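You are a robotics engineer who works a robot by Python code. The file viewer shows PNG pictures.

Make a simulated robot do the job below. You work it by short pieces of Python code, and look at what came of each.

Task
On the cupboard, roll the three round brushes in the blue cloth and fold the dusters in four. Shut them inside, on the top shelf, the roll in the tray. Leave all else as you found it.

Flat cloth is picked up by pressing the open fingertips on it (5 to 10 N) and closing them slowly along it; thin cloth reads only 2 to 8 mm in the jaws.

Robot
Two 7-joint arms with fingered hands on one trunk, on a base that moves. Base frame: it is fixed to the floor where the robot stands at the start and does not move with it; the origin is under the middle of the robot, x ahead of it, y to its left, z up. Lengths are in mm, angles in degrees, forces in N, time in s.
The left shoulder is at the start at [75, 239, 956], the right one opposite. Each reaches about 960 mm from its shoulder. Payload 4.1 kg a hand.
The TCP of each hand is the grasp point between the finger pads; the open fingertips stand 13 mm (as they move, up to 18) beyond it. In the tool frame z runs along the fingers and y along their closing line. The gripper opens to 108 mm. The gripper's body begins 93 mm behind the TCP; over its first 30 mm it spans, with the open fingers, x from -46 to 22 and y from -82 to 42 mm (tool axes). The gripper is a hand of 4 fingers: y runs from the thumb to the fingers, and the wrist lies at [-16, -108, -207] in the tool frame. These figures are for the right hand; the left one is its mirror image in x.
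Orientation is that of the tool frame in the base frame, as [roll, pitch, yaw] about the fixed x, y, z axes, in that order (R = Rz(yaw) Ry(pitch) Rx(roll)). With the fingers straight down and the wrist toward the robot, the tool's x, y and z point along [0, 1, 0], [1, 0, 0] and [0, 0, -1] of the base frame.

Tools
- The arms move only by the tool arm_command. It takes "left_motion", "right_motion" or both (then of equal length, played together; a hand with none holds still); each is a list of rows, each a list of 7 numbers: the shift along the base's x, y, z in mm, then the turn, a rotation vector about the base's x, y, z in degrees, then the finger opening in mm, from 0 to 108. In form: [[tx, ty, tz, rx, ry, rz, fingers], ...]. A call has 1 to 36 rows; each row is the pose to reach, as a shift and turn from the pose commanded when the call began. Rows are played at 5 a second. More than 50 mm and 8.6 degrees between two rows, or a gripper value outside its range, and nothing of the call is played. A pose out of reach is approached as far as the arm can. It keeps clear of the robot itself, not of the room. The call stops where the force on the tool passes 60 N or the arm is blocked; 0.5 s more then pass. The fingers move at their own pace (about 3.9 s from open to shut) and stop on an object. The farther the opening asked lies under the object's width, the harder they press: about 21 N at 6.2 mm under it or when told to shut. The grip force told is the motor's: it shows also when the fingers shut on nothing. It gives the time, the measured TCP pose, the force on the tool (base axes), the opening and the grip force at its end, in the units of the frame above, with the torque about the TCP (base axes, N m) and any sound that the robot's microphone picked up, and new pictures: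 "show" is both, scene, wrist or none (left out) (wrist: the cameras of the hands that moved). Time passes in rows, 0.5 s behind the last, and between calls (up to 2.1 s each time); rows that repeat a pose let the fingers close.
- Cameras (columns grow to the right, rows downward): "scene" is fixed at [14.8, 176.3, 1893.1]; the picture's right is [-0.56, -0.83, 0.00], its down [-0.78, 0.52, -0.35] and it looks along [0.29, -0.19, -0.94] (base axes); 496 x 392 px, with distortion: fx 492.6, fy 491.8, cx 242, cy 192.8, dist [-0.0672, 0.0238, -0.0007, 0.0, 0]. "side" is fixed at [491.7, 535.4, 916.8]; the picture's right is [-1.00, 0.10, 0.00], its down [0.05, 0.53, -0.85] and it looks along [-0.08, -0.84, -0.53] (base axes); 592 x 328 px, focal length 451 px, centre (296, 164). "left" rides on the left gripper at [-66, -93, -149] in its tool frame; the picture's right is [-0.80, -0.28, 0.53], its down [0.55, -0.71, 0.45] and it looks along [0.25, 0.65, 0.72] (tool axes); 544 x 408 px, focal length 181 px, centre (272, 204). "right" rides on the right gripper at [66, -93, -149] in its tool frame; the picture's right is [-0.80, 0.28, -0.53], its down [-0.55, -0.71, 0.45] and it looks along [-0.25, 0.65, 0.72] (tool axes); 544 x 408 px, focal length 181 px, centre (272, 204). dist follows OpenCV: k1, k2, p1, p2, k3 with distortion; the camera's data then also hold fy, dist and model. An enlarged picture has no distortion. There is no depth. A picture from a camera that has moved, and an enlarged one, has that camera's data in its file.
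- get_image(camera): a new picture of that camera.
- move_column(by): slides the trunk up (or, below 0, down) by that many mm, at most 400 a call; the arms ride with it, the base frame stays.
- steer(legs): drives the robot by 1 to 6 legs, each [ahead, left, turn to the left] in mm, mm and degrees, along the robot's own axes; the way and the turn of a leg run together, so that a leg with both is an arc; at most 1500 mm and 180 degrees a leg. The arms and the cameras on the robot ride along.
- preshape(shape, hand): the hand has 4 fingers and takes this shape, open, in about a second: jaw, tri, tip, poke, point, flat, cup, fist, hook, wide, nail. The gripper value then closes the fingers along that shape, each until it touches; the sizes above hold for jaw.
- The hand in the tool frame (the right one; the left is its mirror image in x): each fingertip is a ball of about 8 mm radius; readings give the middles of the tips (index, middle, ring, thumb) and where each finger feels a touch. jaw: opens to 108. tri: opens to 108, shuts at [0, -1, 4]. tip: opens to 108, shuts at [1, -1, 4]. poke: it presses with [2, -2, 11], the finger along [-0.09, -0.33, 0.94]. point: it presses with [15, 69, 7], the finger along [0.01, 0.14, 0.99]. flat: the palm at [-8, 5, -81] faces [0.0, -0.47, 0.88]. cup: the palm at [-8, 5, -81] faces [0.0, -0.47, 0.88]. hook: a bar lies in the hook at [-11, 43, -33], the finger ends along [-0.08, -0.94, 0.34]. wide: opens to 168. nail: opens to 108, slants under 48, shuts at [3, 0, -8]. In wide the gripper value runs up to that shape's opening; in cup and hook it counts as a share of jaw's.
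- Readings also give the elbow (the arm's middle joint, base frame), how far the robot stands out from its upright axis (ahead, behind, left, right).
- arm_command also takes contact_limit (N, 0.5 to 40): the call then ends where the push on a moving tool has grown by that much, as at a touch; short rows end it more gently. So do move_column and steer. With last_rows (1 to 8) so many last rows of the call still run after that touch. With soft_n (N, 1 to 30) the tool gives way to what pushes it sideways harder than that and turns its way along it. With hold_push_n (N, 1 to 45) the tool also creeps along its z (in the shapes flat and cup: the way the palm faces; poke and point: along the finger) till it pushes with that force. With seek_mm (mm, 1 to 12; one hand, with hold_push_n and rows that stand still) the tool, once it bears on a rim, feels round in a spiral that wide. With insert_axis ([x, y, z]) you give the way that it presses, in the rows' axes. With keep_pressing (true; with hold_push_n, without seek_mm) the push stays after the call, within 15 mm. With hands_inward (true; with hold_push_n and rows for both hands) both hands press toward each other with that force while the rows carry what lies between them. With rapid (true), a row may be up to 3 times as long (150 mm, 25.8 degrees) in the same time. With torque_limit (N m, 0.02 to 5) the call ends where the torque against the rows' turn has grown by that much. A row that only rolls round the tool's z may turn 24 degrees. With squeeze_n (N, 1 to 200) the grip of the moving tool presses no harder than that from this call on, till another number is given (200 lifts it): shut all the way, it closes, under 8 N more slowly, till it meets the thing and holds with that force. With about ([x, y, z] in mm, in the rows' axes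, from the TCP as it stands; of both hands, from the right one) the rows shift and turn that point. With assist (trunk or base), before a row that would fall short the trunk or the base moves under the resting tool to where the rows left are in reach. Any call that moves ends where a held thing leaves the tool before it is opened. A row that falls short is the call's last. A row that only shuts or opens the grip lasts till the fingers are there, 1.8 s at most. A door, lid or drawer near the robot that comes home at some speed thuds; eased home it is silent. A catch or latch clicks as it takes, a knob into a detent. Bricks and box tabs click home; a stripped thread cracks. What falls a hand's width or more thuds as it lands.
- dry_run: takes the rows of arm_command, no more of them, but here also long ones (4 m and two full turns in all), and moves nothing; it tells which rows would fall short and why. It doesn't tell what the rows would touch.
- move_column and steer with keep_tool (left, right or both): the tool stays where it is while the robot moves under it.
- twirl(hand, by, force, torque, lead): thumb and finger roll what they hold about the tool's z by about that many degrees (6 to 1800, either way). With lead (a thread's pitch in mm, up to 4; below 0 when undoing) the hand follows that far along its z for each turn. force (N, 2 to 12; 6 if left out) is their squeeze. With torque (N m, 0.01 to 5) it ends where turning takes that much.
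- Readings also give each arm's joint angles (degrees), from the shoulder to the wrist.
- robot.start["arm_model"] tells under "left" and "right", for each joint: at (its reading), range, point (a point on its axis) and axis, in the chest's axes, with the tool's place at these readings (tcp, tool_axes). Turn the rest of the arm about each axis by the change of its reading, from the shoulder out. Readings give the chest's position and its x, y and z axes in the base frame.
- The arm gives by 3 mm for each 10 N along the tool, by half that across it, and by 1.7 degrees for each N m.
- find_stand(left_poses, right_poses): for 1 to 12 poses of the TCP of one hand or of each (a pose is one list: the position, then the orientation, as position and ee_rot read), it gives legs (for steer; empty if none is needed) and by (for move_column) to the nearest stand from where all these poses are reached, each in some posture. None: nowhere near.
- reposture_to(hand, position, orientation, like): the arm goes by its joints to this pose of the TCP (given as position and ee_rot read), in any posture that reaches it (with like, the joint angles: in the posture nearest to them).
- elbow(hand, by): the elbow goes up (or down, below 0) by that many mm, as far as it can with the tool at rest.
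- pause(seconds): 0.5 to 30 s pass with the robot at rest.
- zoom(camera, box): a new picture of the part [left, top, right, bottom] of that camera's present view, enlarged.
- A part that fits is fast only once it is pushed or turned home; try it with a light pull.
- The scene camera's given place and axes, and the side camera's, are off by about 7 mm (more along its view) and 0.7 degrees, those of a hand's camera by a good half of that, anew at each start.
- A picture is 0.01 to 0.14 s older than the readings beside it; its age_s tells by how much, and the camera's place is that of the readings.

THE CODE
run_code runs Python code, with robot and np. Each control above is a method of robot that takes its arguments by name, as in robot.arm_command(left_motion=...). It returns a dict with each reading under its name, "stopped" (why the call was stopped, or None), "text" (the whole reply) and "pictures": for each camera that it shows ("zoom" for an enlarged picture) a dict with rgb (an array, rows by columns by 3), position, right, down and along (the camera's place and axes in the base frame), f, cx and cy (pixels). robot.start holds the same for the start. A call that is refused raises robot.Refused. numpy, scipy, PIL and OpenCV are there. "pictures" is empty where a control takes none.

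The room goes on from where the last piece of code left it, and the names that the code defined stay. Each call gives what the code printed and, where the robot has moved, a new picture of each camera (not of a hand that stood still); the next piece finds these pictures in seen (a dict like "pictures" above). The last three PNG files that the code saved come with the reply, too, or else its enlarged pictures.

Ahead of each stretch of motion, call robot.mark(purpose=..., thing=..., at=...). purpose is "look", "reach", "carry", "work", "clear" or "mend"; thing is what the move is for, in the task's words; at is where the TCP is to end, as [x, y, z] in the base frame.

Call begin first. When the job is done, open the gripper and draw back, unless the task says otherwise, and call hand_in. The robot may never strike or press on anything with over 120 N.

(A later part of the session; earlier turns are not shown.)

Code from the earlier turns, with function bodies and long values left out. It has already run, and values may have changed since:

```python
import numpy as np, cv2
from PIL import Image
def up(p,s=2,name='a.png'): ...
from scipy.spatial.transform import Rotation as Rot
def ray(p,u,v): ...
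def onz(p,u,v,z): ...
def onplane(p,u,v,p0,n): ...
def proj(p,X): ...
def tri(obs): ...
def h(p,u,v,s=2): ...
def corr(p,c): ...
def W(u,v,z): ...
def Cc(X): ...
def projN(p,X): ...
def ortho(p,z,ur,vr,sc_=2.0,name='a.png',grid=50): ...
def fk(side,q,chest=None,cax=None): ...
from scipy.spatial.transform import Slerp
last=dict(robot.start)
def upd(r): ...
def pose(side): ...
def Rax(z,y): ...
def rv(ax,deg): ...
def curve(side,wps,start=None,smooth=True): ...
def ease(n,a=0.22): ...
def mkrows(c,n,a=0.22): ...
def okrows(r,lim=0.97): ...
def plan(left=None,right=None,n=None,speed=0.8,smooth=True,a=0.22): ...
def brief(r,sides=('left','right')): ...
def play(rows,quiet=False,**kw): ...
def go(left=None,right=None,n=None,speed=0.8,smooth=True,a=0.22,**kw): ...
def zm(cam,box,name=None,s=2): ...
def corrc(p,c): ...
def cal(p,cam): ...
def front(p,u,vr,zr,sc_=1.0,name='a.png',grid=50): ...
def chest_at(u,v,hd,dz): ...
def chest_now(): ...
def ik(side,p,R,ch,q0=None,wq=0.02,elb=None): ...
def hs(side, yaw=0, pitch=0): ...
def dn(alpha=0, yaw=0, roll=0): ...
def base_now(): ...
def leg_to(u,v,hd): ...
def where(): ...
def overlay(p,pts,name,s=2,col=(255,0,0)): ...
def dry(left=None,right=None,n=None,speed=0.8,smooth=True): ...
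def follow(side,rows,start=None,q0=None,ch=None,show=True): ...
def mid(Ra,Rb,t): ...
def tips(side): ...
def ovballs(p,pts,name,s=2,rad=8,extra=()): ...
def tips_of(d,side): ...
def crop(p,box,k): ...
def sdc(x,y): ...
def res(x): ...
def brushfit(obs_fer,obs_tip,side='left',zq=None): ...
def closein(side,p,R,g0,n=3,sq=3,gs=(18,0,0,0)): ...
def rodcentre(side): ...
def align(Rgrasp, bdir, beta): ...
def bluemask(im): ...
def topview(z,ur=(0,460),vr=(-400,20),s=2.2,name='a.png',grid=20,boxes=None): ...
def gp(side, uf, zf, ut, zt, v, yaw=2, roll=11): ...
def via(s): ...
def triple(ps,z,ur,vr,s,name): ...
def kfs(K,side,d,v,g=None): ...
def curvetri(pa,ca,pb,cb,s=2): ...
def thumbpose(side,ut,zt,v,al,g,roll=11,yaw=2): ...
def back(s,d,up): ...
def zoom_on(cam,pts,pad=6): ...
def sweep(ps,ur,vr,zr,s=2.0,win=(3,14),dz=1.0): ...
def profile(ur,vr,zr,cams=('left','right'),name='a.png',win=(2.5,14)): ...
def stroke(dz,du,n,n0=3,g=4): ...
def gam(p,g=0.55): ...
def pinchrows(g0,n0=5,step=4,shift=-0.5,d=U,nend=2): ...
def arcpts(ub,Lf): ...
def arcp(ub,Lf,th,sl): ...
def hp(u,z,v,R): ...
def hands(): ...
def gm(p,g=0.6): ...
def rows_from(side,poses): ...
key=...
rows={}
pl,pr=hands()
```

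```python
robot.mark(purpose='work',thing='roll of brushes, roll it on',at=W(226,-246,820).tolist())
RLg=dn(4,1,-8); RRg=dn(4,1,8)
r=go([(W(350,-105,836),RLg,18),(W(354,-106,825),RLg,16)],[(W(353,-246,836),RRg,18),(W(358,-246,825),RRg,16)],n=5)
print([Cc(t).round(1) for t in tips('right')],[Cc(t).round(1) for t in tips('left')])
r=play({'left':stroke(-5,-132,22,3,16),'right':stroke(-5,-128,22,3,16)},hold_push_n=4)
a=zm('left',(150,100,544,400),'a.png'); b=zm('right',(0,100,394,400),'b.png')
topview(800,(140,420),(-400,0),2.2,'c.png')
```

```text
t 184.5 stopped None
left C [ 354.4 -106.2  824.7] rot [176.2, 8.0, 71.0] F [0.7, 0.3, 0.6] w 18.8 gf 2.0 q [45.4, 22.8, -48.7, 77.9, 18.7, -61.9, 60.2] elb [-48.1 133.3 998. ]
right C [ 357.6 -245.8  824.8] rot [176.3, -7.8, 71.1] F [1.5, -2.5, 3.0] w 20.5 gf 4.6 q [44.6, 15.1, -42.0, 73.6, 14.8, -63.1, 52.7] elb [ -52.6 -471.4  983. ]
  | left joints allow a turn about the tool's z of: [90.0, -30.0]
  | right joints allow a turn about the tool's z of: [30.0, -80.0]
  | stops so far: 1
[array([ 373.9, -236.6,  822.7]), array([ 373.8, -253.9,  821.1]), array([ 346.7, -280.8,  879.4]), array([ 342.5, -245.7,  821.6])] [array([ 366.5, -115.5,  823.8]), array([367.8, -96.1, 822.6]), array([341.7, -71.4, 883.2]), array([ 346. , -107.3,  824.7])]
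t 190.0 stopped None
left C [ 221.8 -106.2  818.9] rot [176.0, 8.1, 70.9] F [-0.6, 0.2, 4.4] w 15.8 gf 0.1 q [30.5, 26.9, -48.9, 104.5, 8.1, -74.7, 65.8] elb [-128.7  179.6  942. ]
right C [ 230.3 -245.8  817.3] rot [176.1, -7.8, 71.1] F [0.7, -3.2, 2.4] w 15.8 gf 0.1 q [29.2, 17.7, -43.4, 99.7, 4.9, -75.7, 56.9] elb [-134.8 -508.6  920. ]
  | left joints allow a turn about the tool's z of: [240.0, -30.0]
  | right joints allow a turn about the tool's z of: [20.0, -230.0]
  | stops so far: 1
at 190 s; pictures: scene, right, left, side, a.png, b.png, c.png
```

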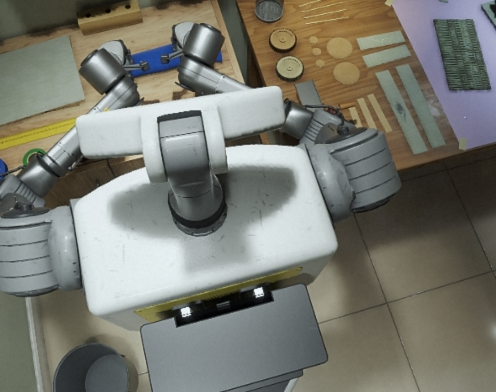

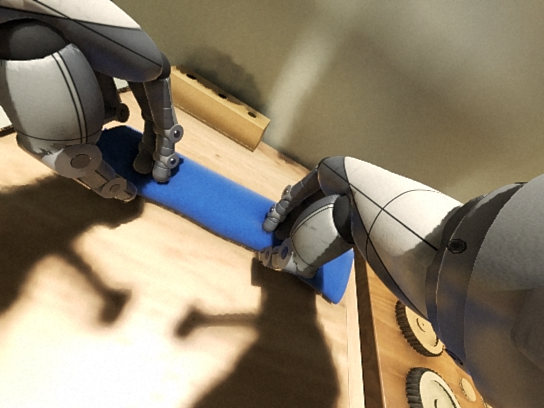

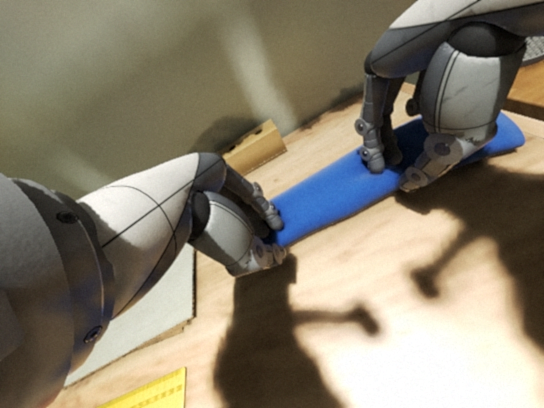

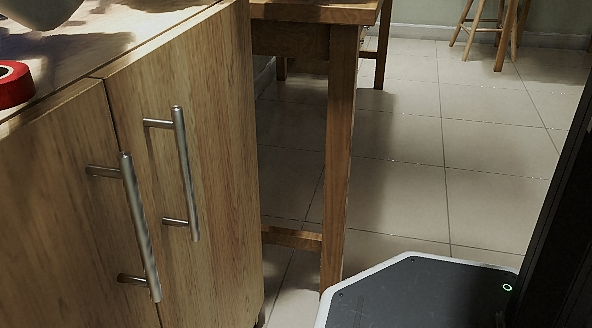

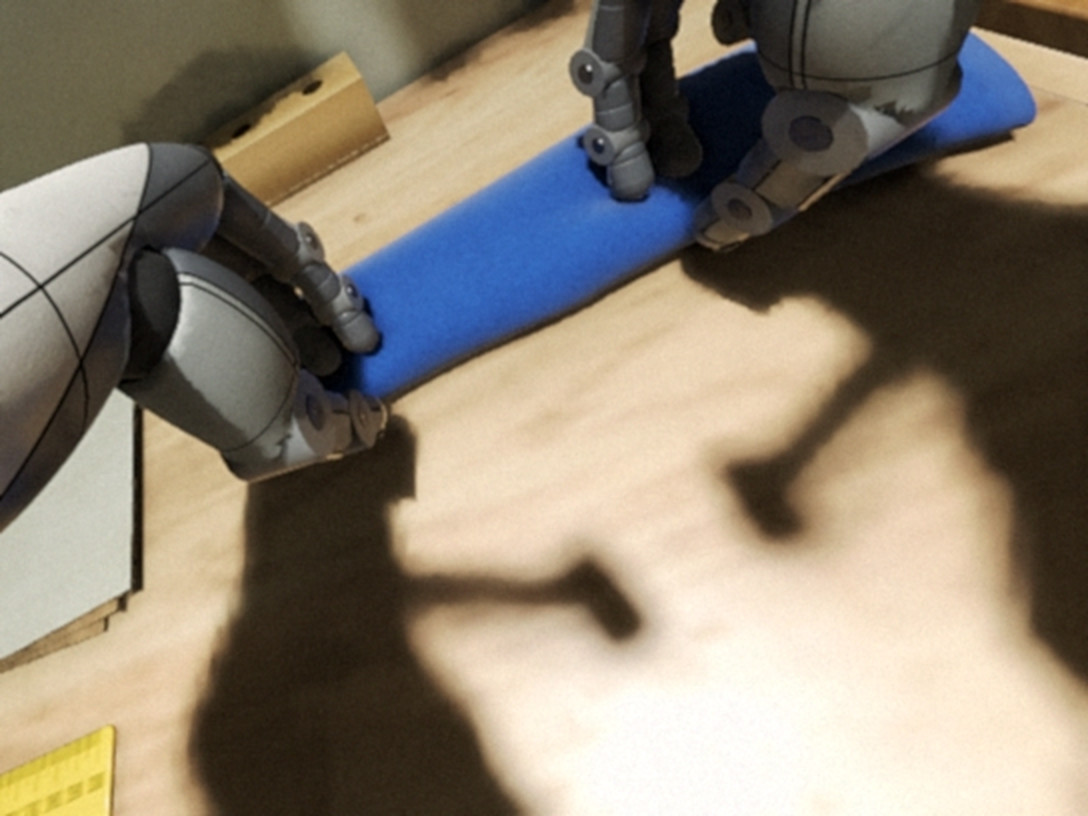

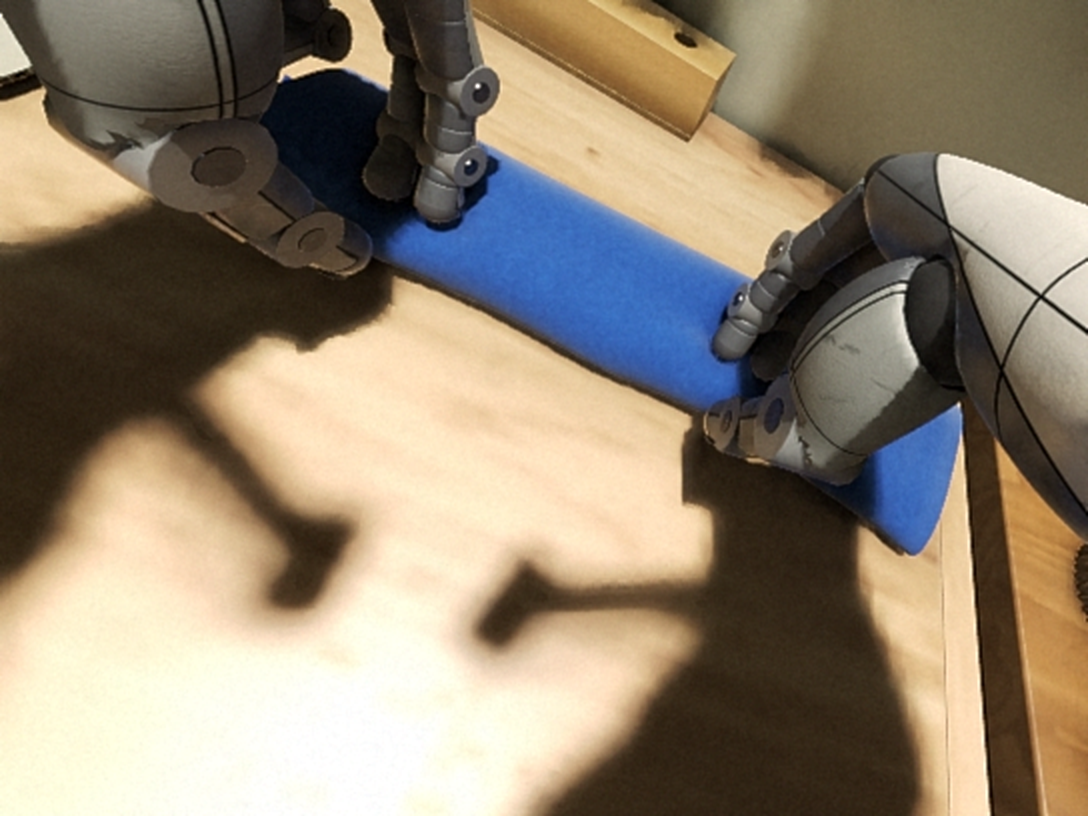

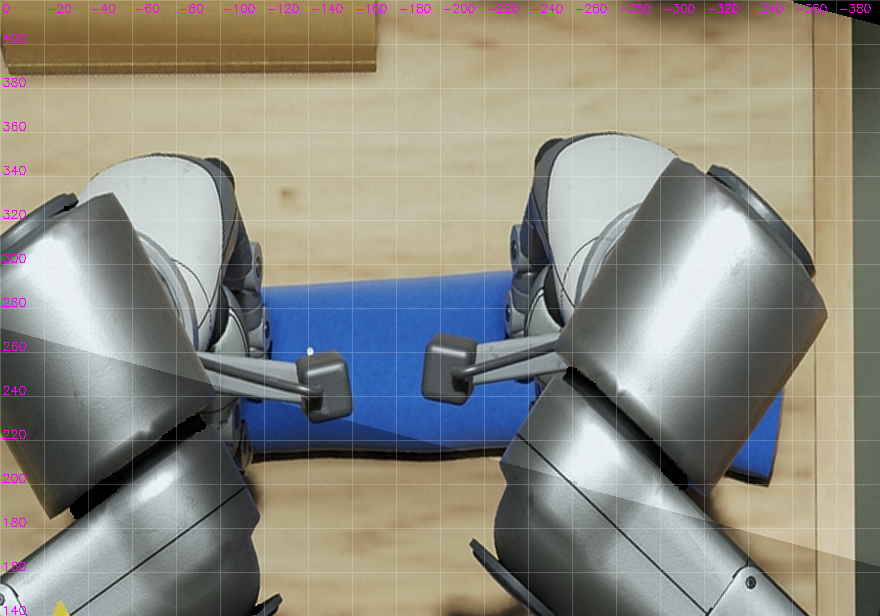

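```python
robot.mark(purpose='carry',thing='roll of brushes',at=W(333,-251,810).tolist())
L=[];R_=[]
for k in [(238,824,202,814),(242,825,198,803),(246,824,200,793.5),(300,823.5,254,793.5),(357,823.5,311,793.5)]:
    L.append(gp('left',*k,-101,yaw=1,roll=10)); R_.append(gp('right',k[0]+4,k[1],k[2]+3,k[3],-251,yaw=1,roll=10))
print([round(x[2]) for x in L])
if dry(L,R_,n=18):
    r=go(L,R_,n=18)
    a=zm('left',(150,100,544,400),'a.png'); b=zm('right',(0,100,394,400),'b.png')
    topview(800,(180,440),(-400,0),2.2,'c.png')
```

```text
[21, 33, 39, 39, 39]
18 rows: every row is in reach
t 194.2 stopped None
left C [ 332.2 -100.7  809.5] rot [146.9, 10.1, 71.5] F [-2.4, 1.4, 0.1] w 39.9 gf 0.1 q [28.6, 19.8, -46.9, 78.4, -33.6, -44.2, 88.5] elb [-139.   137.6  920. ]
right C [ 335.5 -250.9  810.2] rot [147.4, -9.8, 71.1] F [-0.6, 0.4, 0.7] w 41.2 gf 0.0 q [27.2, 12.2, -40.3, 75.6, -34.2, -40.5, 78.7] elb [-147.7 -476.   906. ]
  | left joints allow a turn about the tool's z of: [350.0, -30.0]
  | right joints allow a turn about the tool's z of: [30.0, -360.0]
  | stops so far: 1
at 194 s; pictures: scene, right, left, side, a.png, b.png, c.png
```

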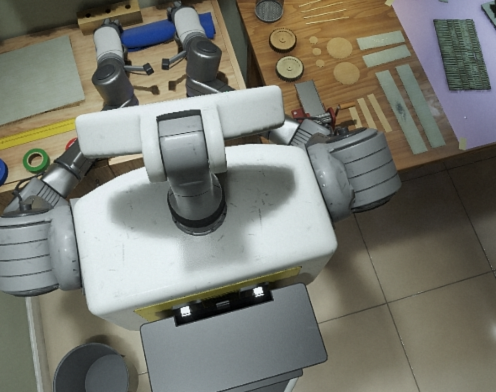

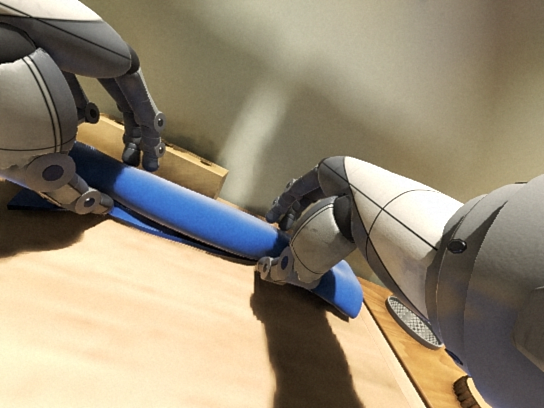

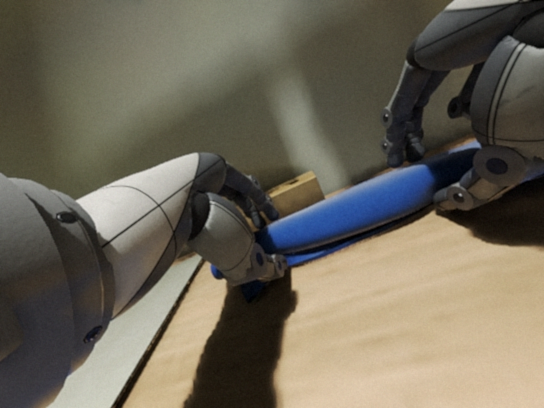

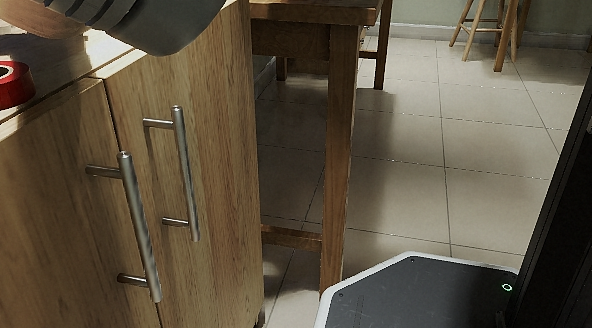

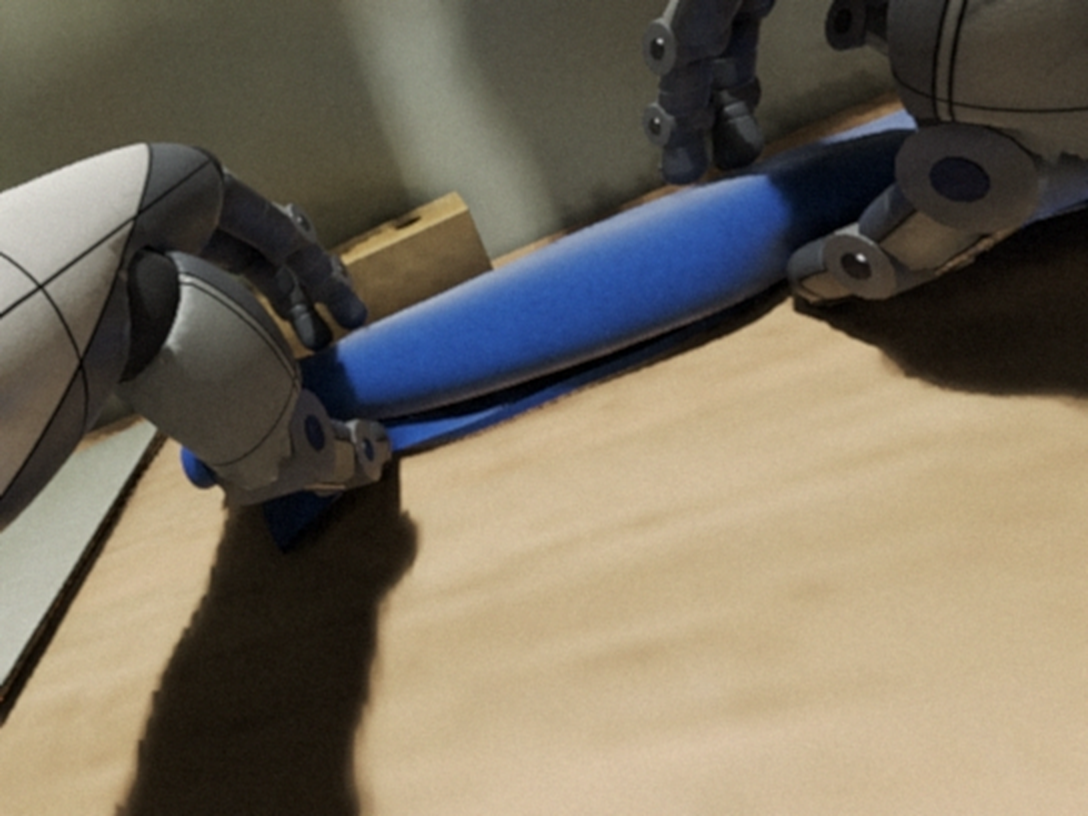

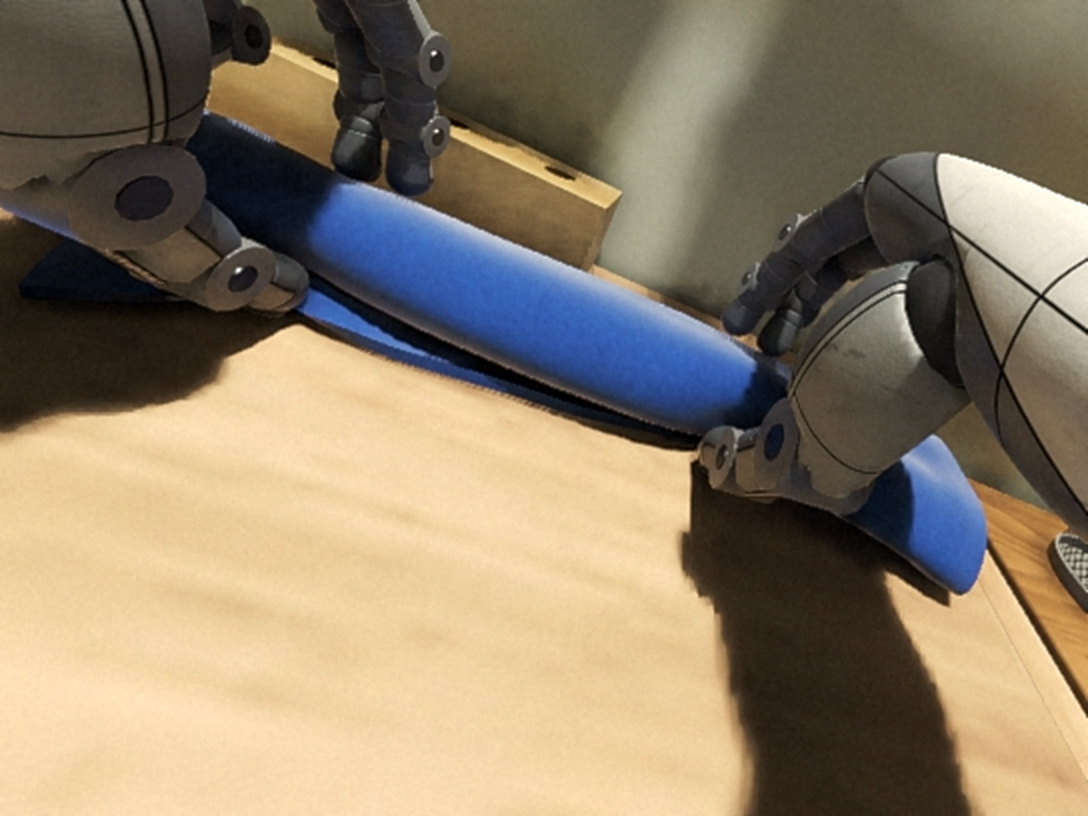

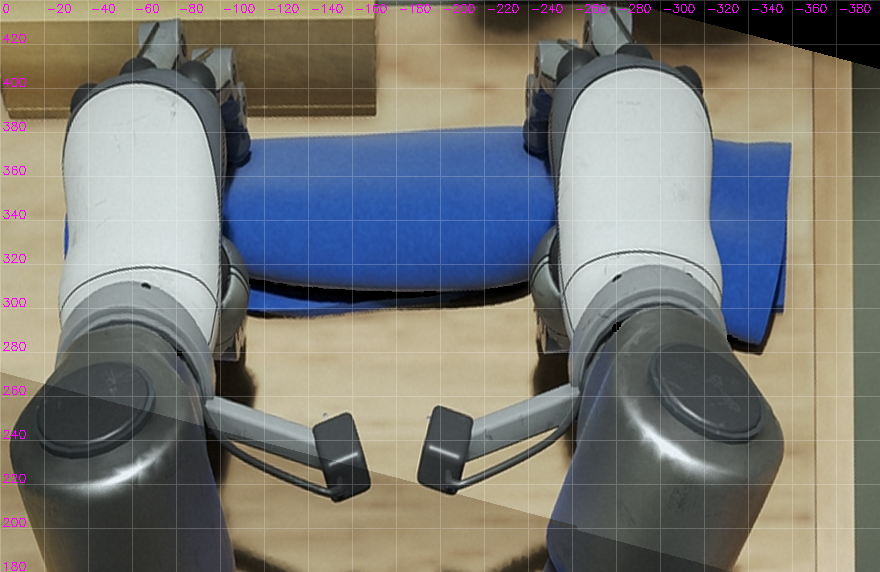

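```python
def trace(side,wps,ch=None,q0=None,start=None,step=6):
    ch=ch or chest_now(); q=np.array(last[side+'_joint angles'] if q0 is None else q0,float); p0,R0_=start or pose(side)
    for w in wps:
        sl=Slerp([0,1],Rot.concatenate([R0_,w[1]])); worst=0
        for t in np.linspace(0,1,step+1)[1:]:
            q,ep,er,el,wr=ik(side,p0+(w[0]-p0)*t,sl(t),ch,q0=q,wq=0.05); worst=max(worst,ep+er)
        p0,R0_=w[0],w[1]; print('  ',side[0],Cc(w[0]).round(),q.round(),'err',round(worst,1),'el',el.round(),'wr',wr.round())
    return q
for s,v in (('left',70),('right',-124)):
    v0=-101 if s=='left' else -251
    trace(s,[(W(260,v0,870),dn(35,1,0)),(W(240,(v+v0)/2,960),dn(70,0,0)),(W(260,v,1050),dn(105,0,0)),(W(300,v,1085),dn(125,0,0)),(W(340,v,1118),dn(130,0,0))])
```

```text
l [ 260. -101.  870.] [ 25.  24. -51.  99. -32. -63.  74.] err 0 el [-157.  165.  915.] wr [ 52. -88. 977.]
   l [240. -16. 960.] [ 18.  37. -47.  98. -79. -53. 113.] err 0 el [-207.  253.  936.] wr [  8.   1. 929.]
   l [ 260.   70. 1050.] [  26.   44.  -47.   80. -108.  -74.  149.] err 0 el [-163.  283.  986.] wr [ 88.  86. 892.]
   l [ 300.   70. 1085.] [  38.   35.  -46.   54. -119.  -92.  163.] err 0 el [-88. 219. 997.] wr [193.  86. 878.]
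   l [ 340.   70. 1118.] [  46.   31.  -44.   40. -120.  -96.  170.] err 0 el [ -44.  181. 1022.] wr [251.  86. 902.]
   r [ 260. -251.  870.] [ 22.  15. -45.  97. -35. -58.  66.] err 0 el [-176. -499.  892.] wr [  53. -271.  977.]
   r [ 240. -188.  960.] [ 24.  13. -52.  87. -83. -58. 101.] err 0 el [-168. -482.  893.] wr [   8. -204.  929.]
   r [ 260. -124. 1050.] [  41.    7.  -58.   61. -110.  -78.  127.] err 0 el [ -77. -422.  951.] wr [  88. -140.  892.]
   r [ 300. -124. 1085.] [  55.   -1.  -56.   26. -119.  -98.  148.] err 0 el [ -30. -345. 1017.] wr [ 193. -140.  878.]
   r [ 340. -124. 1118.] [  63.   -8.   -8.    7. -163. -101.  160.] err 8.9 el [  -9. -305. 1070.] wr [ 239. -146.  908.]
at 194 s; pictures: none, as the robot has not moved
```

```python
def test(ch,vc=-112):
    for s,sg in (('left',1),('right',-1)):
        q=np.array(last[s+'_joint angles']); st=(W(300,vc+sg*90,830),dn(30,0,0))
        yaw=-90*sg
        trace(s,[(W(240,-27+sg*97,960),dn(70,0,0)),(W(260,-27+sg*97,1050),dn(105,0,0)),(W(340,-27+sg*97,1118),dn(130,0,0)),
                 (W(340,-311+sg*97,1118),dn(130,0,0)),(W(150,vc+sg*97,1150),dn(110,0,0)),
                 (W(25,vc+sg*97,1125),dn(85,0,0)),(W(235,vc+sg*97,940),dn(55,0,0)),(W(65,vc+sg*97,797),dn(42,0,0)),
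                 (W(80 if sg>0 else 130,vc+sg*70,860),dn(10,yaw/2,0)),(W(80 if sg>0 else 195,vc,794),dn(0,yaw,0)),(W(80 if sg>0 else 195,vc,930),dn(0,yaw,0)),(W(5 if sg>0 else 120,-375,800),dn(-10 if sg>0 else 10,yaw,0))],ch=ch,q0=q,start=st,step=4)
for u,v,dz in ((-400,-95,275),(-400,-95,200)):
    print(u,v,dz); test(chest_at(u,v,0,dz))
```

```text
-400 -95 275
   l [240.  70. 960.] [ 16.  36. -48. 101. -80. -54. 111.] err 0 el [-200.  344.  929.] wr [  8.  86. 929.]
   l [ 260.   70. 1050.] [  28.   35.  -50.   83. -109.  -74.  137.] err 0 el [-128.  329.  958.] wr [ 88.  86. 892.]
   l [ 340.   70. 1118.] [  47.   25.  -48.   46. -121.  -95.  158.] err 0 el [ -22.  242. 1010.] wr [251.  86. 902.]
   l [ 340. -214. 1118.] [  63.  -12.   -9.    7. -163. -100.  156.] err 13.8 el [  -2.   -8. 1071.] wr [ 234. -188.  912.]
   l [ 150.  -15. 1150.] [   8.   11.  -24.  110. -141.  -42.  135.] err 0.1 el [-247.  202.  860.] wr [ -7.   1. 977.]
   l [  25.  -15. 1125.] [ -24.   -2.  -29.  136. -133.  -14.  114.] err 0 el [-459.  108.  869.] wr [-191.    1. 1035.]
   l [235. -15. 940.] [  -3.  -22.    2.  110. -161.   16.  140.] err 0.1 el [-319.    2.  874.] wr [  3.   1. 970.]
   l [ 65. -15. 797.] [ -32.  -14.  -11.  114. -158.    8.  142.] err 0 el [-488.   33.  896.] wr [-154.    1.  878.]
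   l [ 80. -42. 860.] [   3.   -4.    1.  122. -153.   90.  143.] err 0 el [-279.  114.  851.] wr [  -9.   70. 1045.]
   l [  80. -112.  794.] [  18.    0.  -10.   95. -140.   98.  116.] err 0 el [-182.  132.  875.] wr [  96.   -4. 1001.]
   l [  80. -112.  930.] [  29.   -1.   -6.  105. -136.  114.  129.] err 0 el [-117.  114.  909.] wr [  96.   -4. 1137.]
   l [   5. -375.  800.] [  30.  -22.  -32.   73. -162.   87.  139.] err 0 el [-153.  -31.  935.] wr [  21. -304. 1023.]
   r [ 240. -124.  960.] [ 19.  16. -50.  93. -84. -55. 100.] err 0 el [-179. -410.  884.] wr [   8. -140.  929.]
   r [ 260. -124. 1050.] [  33.   19.  -54.   76. -112.  -74.  128.] err 0 el [ -94. -415.  934.] wr [  88. -140.  892.]
   r [ 340. -124. 1118.] [  53.   10.  -50.   35. -123.  -97.  152.] err 0 el [   0. -326. 1018.] wr [ 251. -140.  902.]
   r [ 340. -408. 1118.] [  45.   38.  -52.   44. -111.  -99.  171.] err 0.1 el [ -41. -510. 1035.] wr [ 251. -424.  902.]
   r [ 150. -209. 1150.] [  31.   39.  -59.  108. -104.  -78.  113.] err 0 el [-119. -538.  978.] wr [  -7. -225.  977.]
   r [  25. -209. 1125.] [ 16.  37. -67. 137. -91. -76.  81.] err 0 el [-214. -537.  925.] wr [-191. -225. 1035.]
   r [ 235. -209.  940.] [ 24.  35. -59. 107. -55. -65.  93.] err 0 el [-154. -517.  940.] wr [   3. -225.  970.]
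   r [  65. -209.  797.] [  6.  36. -69. 111. -64. -70.  97.] err 0 el [-279. -532.  905.] wr [-154. -225.  878.]
   r [ 130. -182.  860.] [ 50.  58. -85. 125.  13. -41.  63.] err 0 el [ -73. -606. 1118.] wr [  41. -294. 1045.]
   r [ 195. -112.  794.] [  92.   30. -137.   89.   38.   16.   45.] err 0 el [  70. -390. 1262.] wr [ 211. -220. 1001.]
   r [ 195. -112.  930.] [ 110.   34. -142.   99.   38.   21.   53.] err 0 el [  46. -386. 1386.] wr [ 211. -220. 1137.]
   r [ 120. -375.  800.] [  84.   62. -144.   96.   29.   36.   25.] err 0 el [ -30. -591. 1274.] wr [ 136. -518.  985.]
-400 -95 200
   l [240.  70. 960.] [ 19.  37. -45. 111. -68. -54.  96.] err 0 el [-185.  348.  862.] wr [  8.  86. 929.]
   l [ 260.   70. 1050.] [  30.   38.  -47.   93. -104.  -67.  130.] err 0 el [-119.  345.  901.] wr [ 88.  86. 892.]
   l [ 340.   70. 1118.] [  48.   30.  -46.   59. -119.  -86.  152.] err 0 el [-18. 273. 957.] wr [251.  86. 902.]
   l [ 340. -214. 1118.] [  67.   -6.  -46.   18. -125.  -95.  148.] err 0.1 el [  11.    8. 1007.] wr [ 251. -198.  902.]
   l [ 150.  -15. 1150.] [  30.   30.  -47.  114. -102.  -63.  103.] err 0.1 el [-114.  298.  874.] wr [ -7.   1. 977.]
   l [  25.  -15. 1125.] [ 15.  19. -60. 142. -83. -66.  58.] err 0 el [-208.  237.  803.] wr [-191.    1. 1035.]
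   l [235. -15. 940.] [ 21.  21. -46. 114. -50. -62.  68.] err 0 el [-166.  247.  822.] wr [  3.   1. 970.]
   l [ 65. -15. 797.] [ -2.  23. -58. 121. -62. -65.  74.] err 0 el [-327.  272.  794.] wr [-154.    1.  878.]
   l [ 80. -42. 860.] [ 34.  46. -57. 140.  25. -70.  43.] err 0 el [-108.  380.  943.] wr [  -9.   70. 1045.]
   l [  80. -112.  794.] [ 53.  40. -69. 121.  66. -56.  -4.] err 0 el [ -16.  321. 1001.] wr [  96.   -4. 1001.]
   l [  80. -112.  930.] [ 65.  45. -60. 128.  80. -63.   3.] err 0 el [  14.  326. 1083.] wr [  96.   -4. 1137.]
   l [   5. -375.  800.] [ 70.   0. -79.  95.  58. -66.  18.] err 0 el [  26.   39. 1015.] wr [  21. -304. 1023.]
   r [ 240. -124.  960.] [ 23.  16. -49. 103. -73. -57.  85.] err 0 el [-155. -408.  820.] wr [   8. -140.  929.]
   r [ 260. -124. 1050.] [  36.   22.  -52.   86. -105.  -69.  119.] err 0 el [ -75. -429.  879.] wr [  88. -140.  892.]
   r [ 340. -124. 1118.] [  55.   16.  -51.   50. -119.  -88.  144.] err 0 el [  12. -363.  962.] wr [ 251. -140.  902.]
   r [ 340. -408. 1118.] [  45.   43.  -46.   57. -113.  -89.  165.] err 0 el [ -49. -542.  981.] wr [ 251. -424.  902.]
   r [ 150. -209. 1150.] [ 32.  39. -51. 116. -98. -69. 105.] err 0 el [-108. -534.  908.] wr [  -7. -225.  977.]
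   r [  25. -209. 1125.] [-15.  -6. -38. 143. -81. -19.  52.] err 5.1 el [-403. -275.  783.] wr [-187. -221. 1029.]
   r [ 235. -209.  940.] [  8.   1. -26. 116. -45. -42.  41.] err 0 el [-252. -325.  780.] wr [   3. -225.  970.]
   r [  65. -209.  797.] [-23.   2. -35. 122. -58. -34.  48.] err 0 el [-460. -324.  793.] wr [-154. -225.  878.]
   r [ 130. -182.  860.] [ 24.  35. -35. 134.  35. -77.  20.] err 0 el [-145. -525.  875.] wr [  41. -294. 1045.]
   r [ 195. -112.  794.] [ 45.  28. -43. 100.  72. -75. -30.] err 0 el [ -30. -457.  938.] wr [ 211. -220. 1001.]
   r [ 195. -112.  930.] [ 55.  32. -37. 106.  81. -84. -20.] err 0 el [   9. -463. 1001.] wr [ 211. -220. 1137.]
   r [ 120. -375.  800.] [ 20.  53. -16. 109.  99. -80. -56.] err 0 el [-188. -627.  949.] wr [ 136. -518.  985.]
at 194 s; pictures: none, as the robot has not moved
```

```python
robot.mark(purpose='work',thing='roll of brushes, roll it shut',at=W(275,-251,812).tolist())
L=[];R_=[]
for k in [(355,816.5,303,799),(328,816,276,799),(298,816,246,799),(290,832,240,810)]:
    L.append(gp('left',*k,-101,yaw=1,roll=10)); R_.append(gp('right',k[0]+3,k[1]-1,k[2]+3,k[3]-1,-251,yaw=1,roll=10))
r=go(L,R_,n=12)
robot.mark(purpose='reach',thing='white duster',at=W(220,-216,960).tolist())
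L=[(W(240,-70,880),dn(40,0,-5),40),(W(220,-22,960),dn(70,0,0),44)]; R_=[(W(240,-240,880),dn(40,0,5),40),(W(220,-216,960),dn(70,0,0),44)]
if dry(L,R_): r=go(L,R_)
topview(800,(180,440),(-400,0),2.2,'c.png')
```

```text
t 197.2 stopped None
left C [ 263.8 -100.2  823.2] rot [156.6, 10.1, 71.0] F [-0.6, 0.3, 1.6] w 39.6 gf 0.0 q [26.1, 25.8, -50.0, 97.3, -16.7, -58.1, 77.3] elb [-155.6  177.3  924. ]
right C [ 267.1 -251.3  822.7] rot [156.2, -10.2, 71.4] F [0.6, -1.6, -1.9] w 37.3 gf 0.0 q [23.9, 17.3, -44.3, 94.3, -18.4, -55.9, 68.0] elb [-168.9 -511.3  901. ]
  | left joints allow a turn about the tool's z of: [360.0, -30.0]
  | right joints allow a turn about the tool's z of: [30.0, -360.0]
  | stops so far: 1
8 rows: every row is in reach
t 200.2 stopped None
left C [220.6 -21.6 960.8] rot [109.7, 0.0, 69.7] F [-0.4, 0.4, 0.0] w 43.9 gf 0.1 q [13.8, 34.7, -43.7, 101.1, -82.3, -49.9, 110.7] elb [-235.3  242.   920. ]
right C [ 220.1 -217.4  960.4] rot [110.0, -0.1, 69.9] F [1.6, 1.7, -2.4] w 40.3 gf 0.0 q [19.3, 15.8, -49.7, 93.1, -84.5, -55.2, 99.3] elb [-200.5 -503.6  884. ]
  | left joints allow a turn about the tool's z of: [290.0, -50.0]
  | right joints allow a turn about the tool's z of: [50.0, -210.0]
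  | stops so far: 1
at 200 s; pictures: scene, right, left, side, c.png
```

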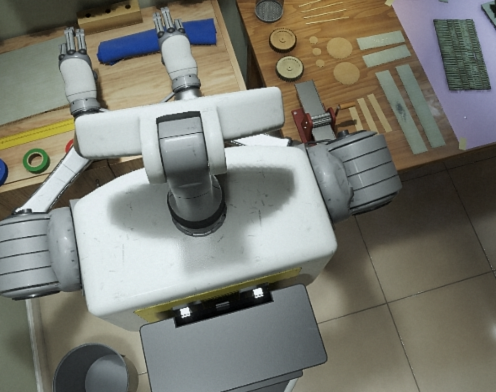

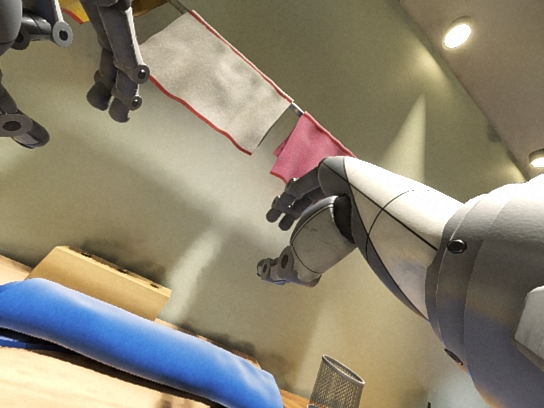

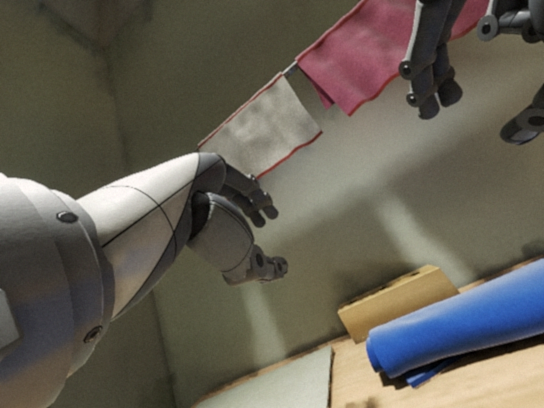

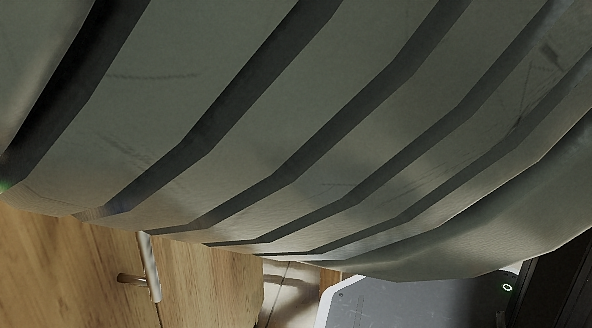

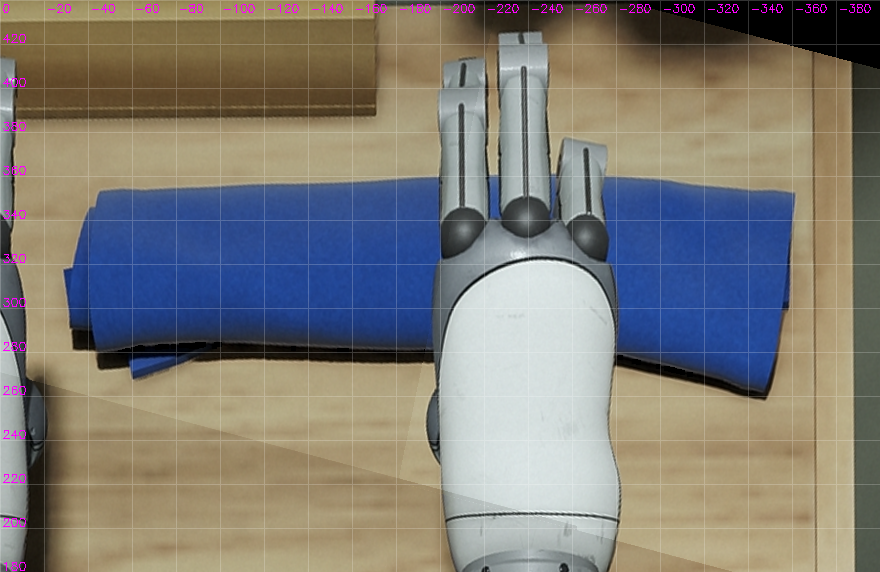

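```python
ZL=zm('left',(185,20,405,185),'a.png'); ZR=zm('right',(120,0,370,188),'b.png')
ZLc=cal(ZL,'left'); ZRc=cal(ZR,'right')
```

```text
at 200 s; pictures: a.png, b.png
```

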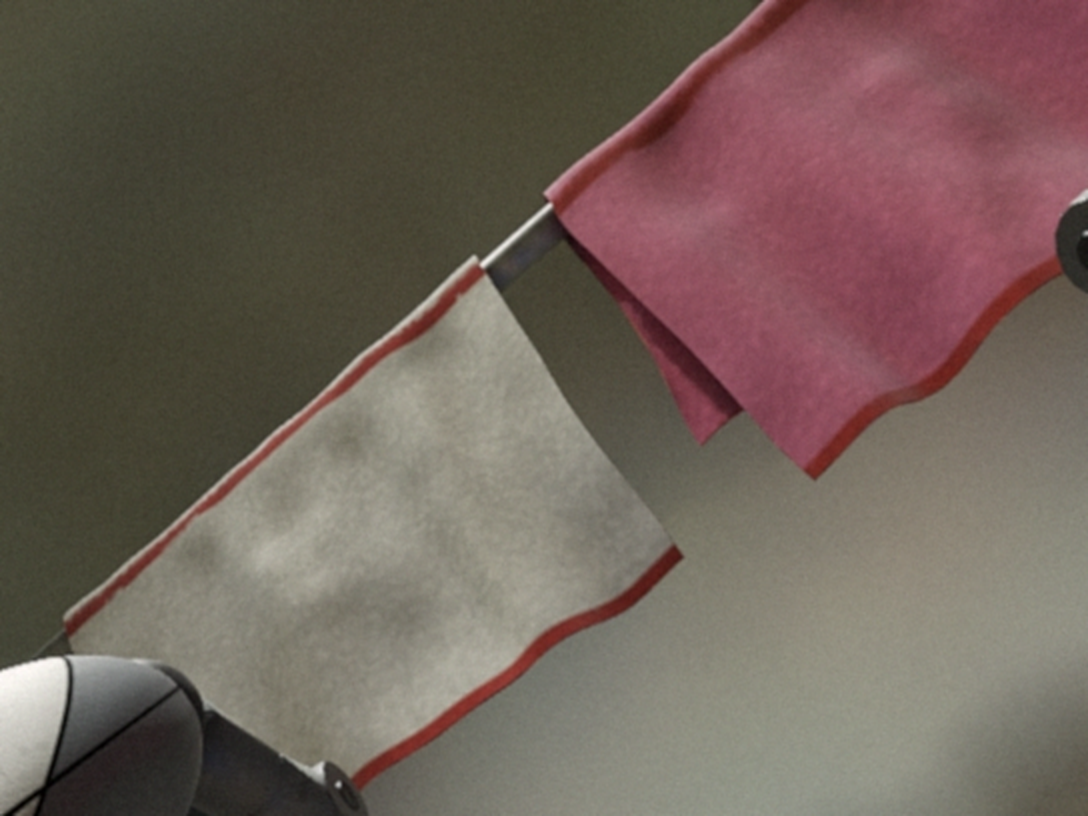

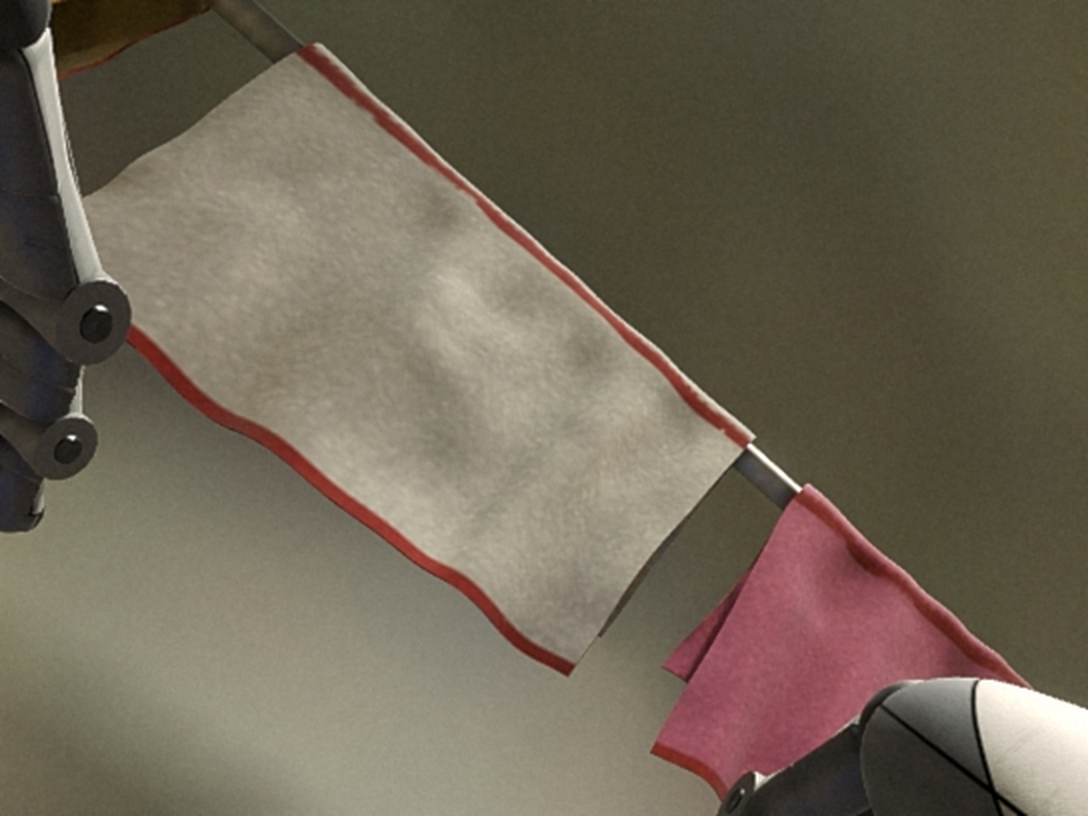

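```python
def T(a,b,pa=None,pb=None):
    X,e=tri([h(pa or ZLc,*a),h(pb or ZRc,*b)]); return Cc(X).round(1),e
print('white hem R',T((683,557),(569,676)))
print('white top R',T((476,256),(756,437)))
print('white stripe R',T((484,271),(749,446)))
print('white top L',T((64,614),(318,43)))
print('pink top L',T((545,192),(807,484)))
print('pink hem L',T((815,479),(651,751)))
print('pink back L',T((702,445),(663,668)))
print('rail',T((515,235),(775,465)),T((530,268),(762,485)))
curvetri(ZLc,[(360,787),(430,742),(500,690),(545,650),(590,622),(640,600)],ZRc,[(128,340),(170,385),(215,420),(270,448),(330,497),(400,550),(460,590),(510,642),(569,676)])
```

```text
white hem R (array([ 347. , -151.6, 1101.2]), [0.2, 0.2])
white top R (array([ 343.1, -162.2, 1279. ]), [0.2, 0.2])
white stripe R (array([ 347.1, -161.9, 1274.8]), [0.7, 0.7])
white top L (array([ 338.6,   84.5, 1277.4]), [0.7, 0.7])
pink top L (array([ 340.1, -197. , 1275.5]), [0.5, 0.5])
pink hem L (array([ 342.5, -198.4, 1092.5]), [0.2, 0.2])
pink back L (array([ 367.2, -186.6, 1148.7]), [0.1, 0.1])
rail (array([ 338.7, -177.6, 1267.8]), [0.2, 0.2]) (array([ 356.2, -179. , 1269.4]), [1.2, 1.2])
   [ 224.9  -38.2 1029.3] 0.0
   [ 471.6  -16.7 1177. ] 0.0
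   [ 619.6  -55.5 1266.6] 0.0
   [151.5 -90.6 984.3] 0.0
   [ 308.6 -109.6 1079. ] 0.0
   [ 313.2 -126.4 1077.6] 0.3
at 200 s; pictures: none, as the robot has not moved
```

```python
robot.mark(purpose='reach',thing='white duster',at=W(340,-128,1118).tolist())
lg=leg_to(-392,-100,0); print(lg)
r=upd(robot.steer(legs=[lg])); brief(r); where()
pl,pr=hands()
a=front(pl,347,(-330,420),(1040,1320),1.4,'tmp_.jpg'); a=np.array(Image.open('tmp_.jpg'))
b=front(pr,347,(-330,420),(1040,1320),1.4,'tmp_.jpg'); b=np.array(Image.open('tmp_.jpg'))
Image.fromarray(np.vstack([a,b])).save('a.png')
```

```text
[26.4, 90.7, 0.15]
t 203.8 stopped stopped in leg 1: the robot was blocked (the scanner: something stands in the base's way); the commanded pose is now the measured one
left C [233.3  23.1 960.8] rot [109.7, 0.0, 69.8] F [0.1, 1.9, 1.8] w 43.9 gf 0.0 q [13.8, 34.7, -43.7, 101.1, -82.2, -49.9, 110.7] elb [-222.5  286.   920. ]
right C [ 233.  -172.7  960.4] rot [110.0, -0.1, 69.9] F [1.4, -0.1, -1.1] w 40.3 gf 0.0 q [19.2, 15.8, -49.8, 93.1, -84.5, -55.2, 99.3] elb [-187.7 -459.6  884. ]
  | stops so far: 2
  | stopped in leg 1: the robot was blocked (the scanner: something stands in the base's way); the commanded pose is now the measured one
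base C [-405.7 -147.  1230.4] hd -0.1 [188.8, 159.9, -20.1]
at 204 s; pictures: scene, right, left, side, a.png
```

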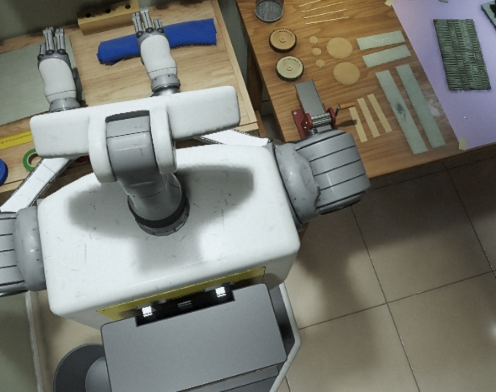

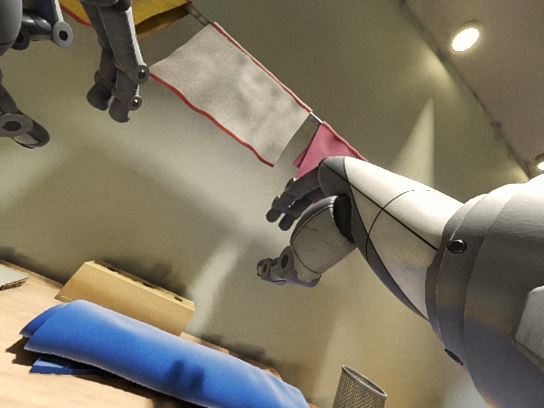

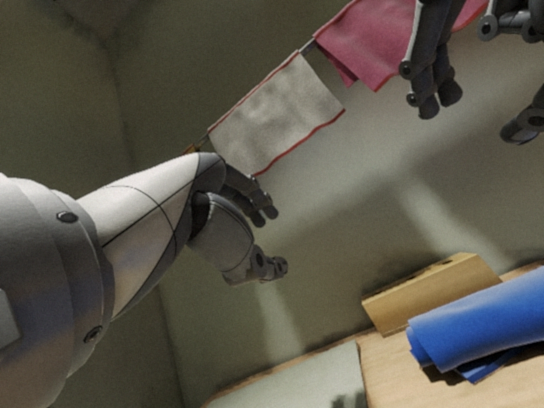

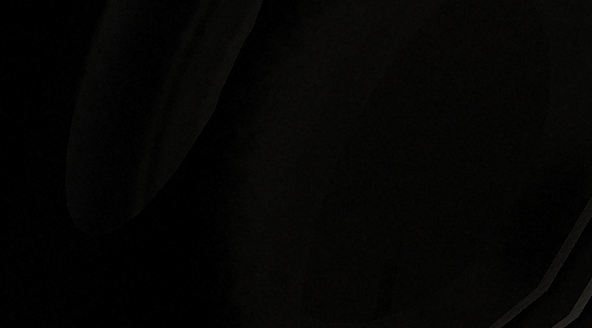

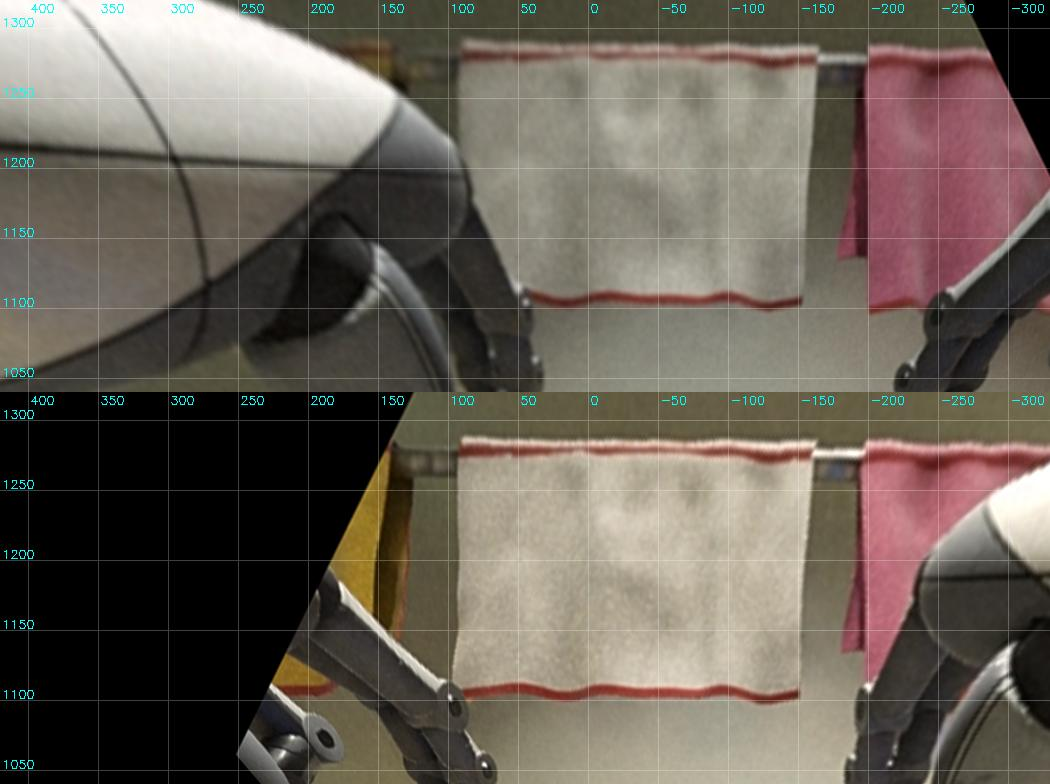

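```python
print(last['text'])
sc=cal(zm('scene',(0,230,200,392),'a.png'),'scene')
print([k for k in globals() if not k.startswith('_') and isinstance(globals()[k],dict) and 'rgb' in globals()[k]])
print(robot.start['pictures'].keys())
Image.fromarray(cv2.resize(robot.start['pictures']['scene']['rgb'],None,fx=2,fy=2,interpolation=cv2.INTER_CUBIC)).save('b.png')
Image.fromarray(cv2.resize(P_scene['rgb'],None,fx=2,fy=2,interpolation=cv2.INTER_CUBIC)).save('c.png')
```

```text
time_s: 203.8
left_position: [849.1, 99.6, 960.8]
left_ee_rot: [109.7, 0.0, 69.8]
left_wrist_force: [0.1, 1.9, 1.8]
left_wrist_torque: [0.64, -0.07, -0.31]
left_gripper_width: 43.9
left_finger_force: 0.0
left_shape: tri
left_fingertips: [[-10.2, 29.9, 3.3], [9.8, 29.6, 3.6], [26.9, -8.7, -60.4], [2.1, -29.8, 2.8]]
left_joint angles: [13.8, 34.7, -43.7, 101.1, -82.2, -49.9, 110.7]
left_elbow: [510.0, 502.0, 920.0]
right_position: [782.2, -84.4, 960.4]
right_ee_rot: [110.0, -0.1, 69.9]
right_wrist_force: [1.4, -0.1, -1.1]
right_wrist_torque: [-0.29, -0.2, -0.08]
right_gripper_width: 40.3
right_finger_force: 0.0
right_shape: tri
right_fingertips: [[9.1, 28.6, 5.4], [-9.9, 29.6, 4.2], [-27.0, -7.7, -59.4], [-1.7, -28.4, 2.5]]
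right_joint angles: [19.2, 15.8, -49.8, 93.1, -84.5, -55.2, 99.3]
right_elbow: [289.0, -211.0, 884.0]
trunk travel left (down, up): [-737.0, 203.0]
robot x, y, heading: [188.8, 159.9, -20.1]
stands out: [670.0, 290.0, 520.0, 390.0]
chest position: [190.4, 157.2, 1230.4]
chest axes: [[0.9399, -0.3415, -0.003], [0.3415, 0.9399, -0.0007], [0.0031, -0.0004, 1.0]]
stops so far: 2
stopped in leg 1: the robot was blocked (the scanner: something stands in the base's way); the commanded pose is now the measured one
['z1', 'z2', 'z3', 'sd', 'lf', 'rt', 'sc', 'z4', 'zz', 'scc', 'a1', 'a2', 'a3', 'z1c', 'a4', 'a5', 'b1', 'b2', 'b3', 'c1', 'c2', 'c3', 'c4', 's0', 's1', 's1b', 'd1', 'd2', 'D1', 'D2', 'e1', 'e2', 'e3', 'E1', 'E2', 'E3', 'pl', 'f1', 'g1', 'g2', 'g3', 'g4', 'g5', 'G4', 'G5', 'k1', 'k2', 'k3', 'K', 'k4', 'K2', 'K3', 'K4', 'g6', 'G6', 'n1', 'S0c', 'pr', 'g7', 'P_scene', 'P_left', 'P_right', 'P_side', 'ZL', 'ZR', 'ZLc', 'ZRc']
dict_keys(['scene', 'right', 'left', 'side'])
at 204 s; pictures: a.png, b.png, c.png
```

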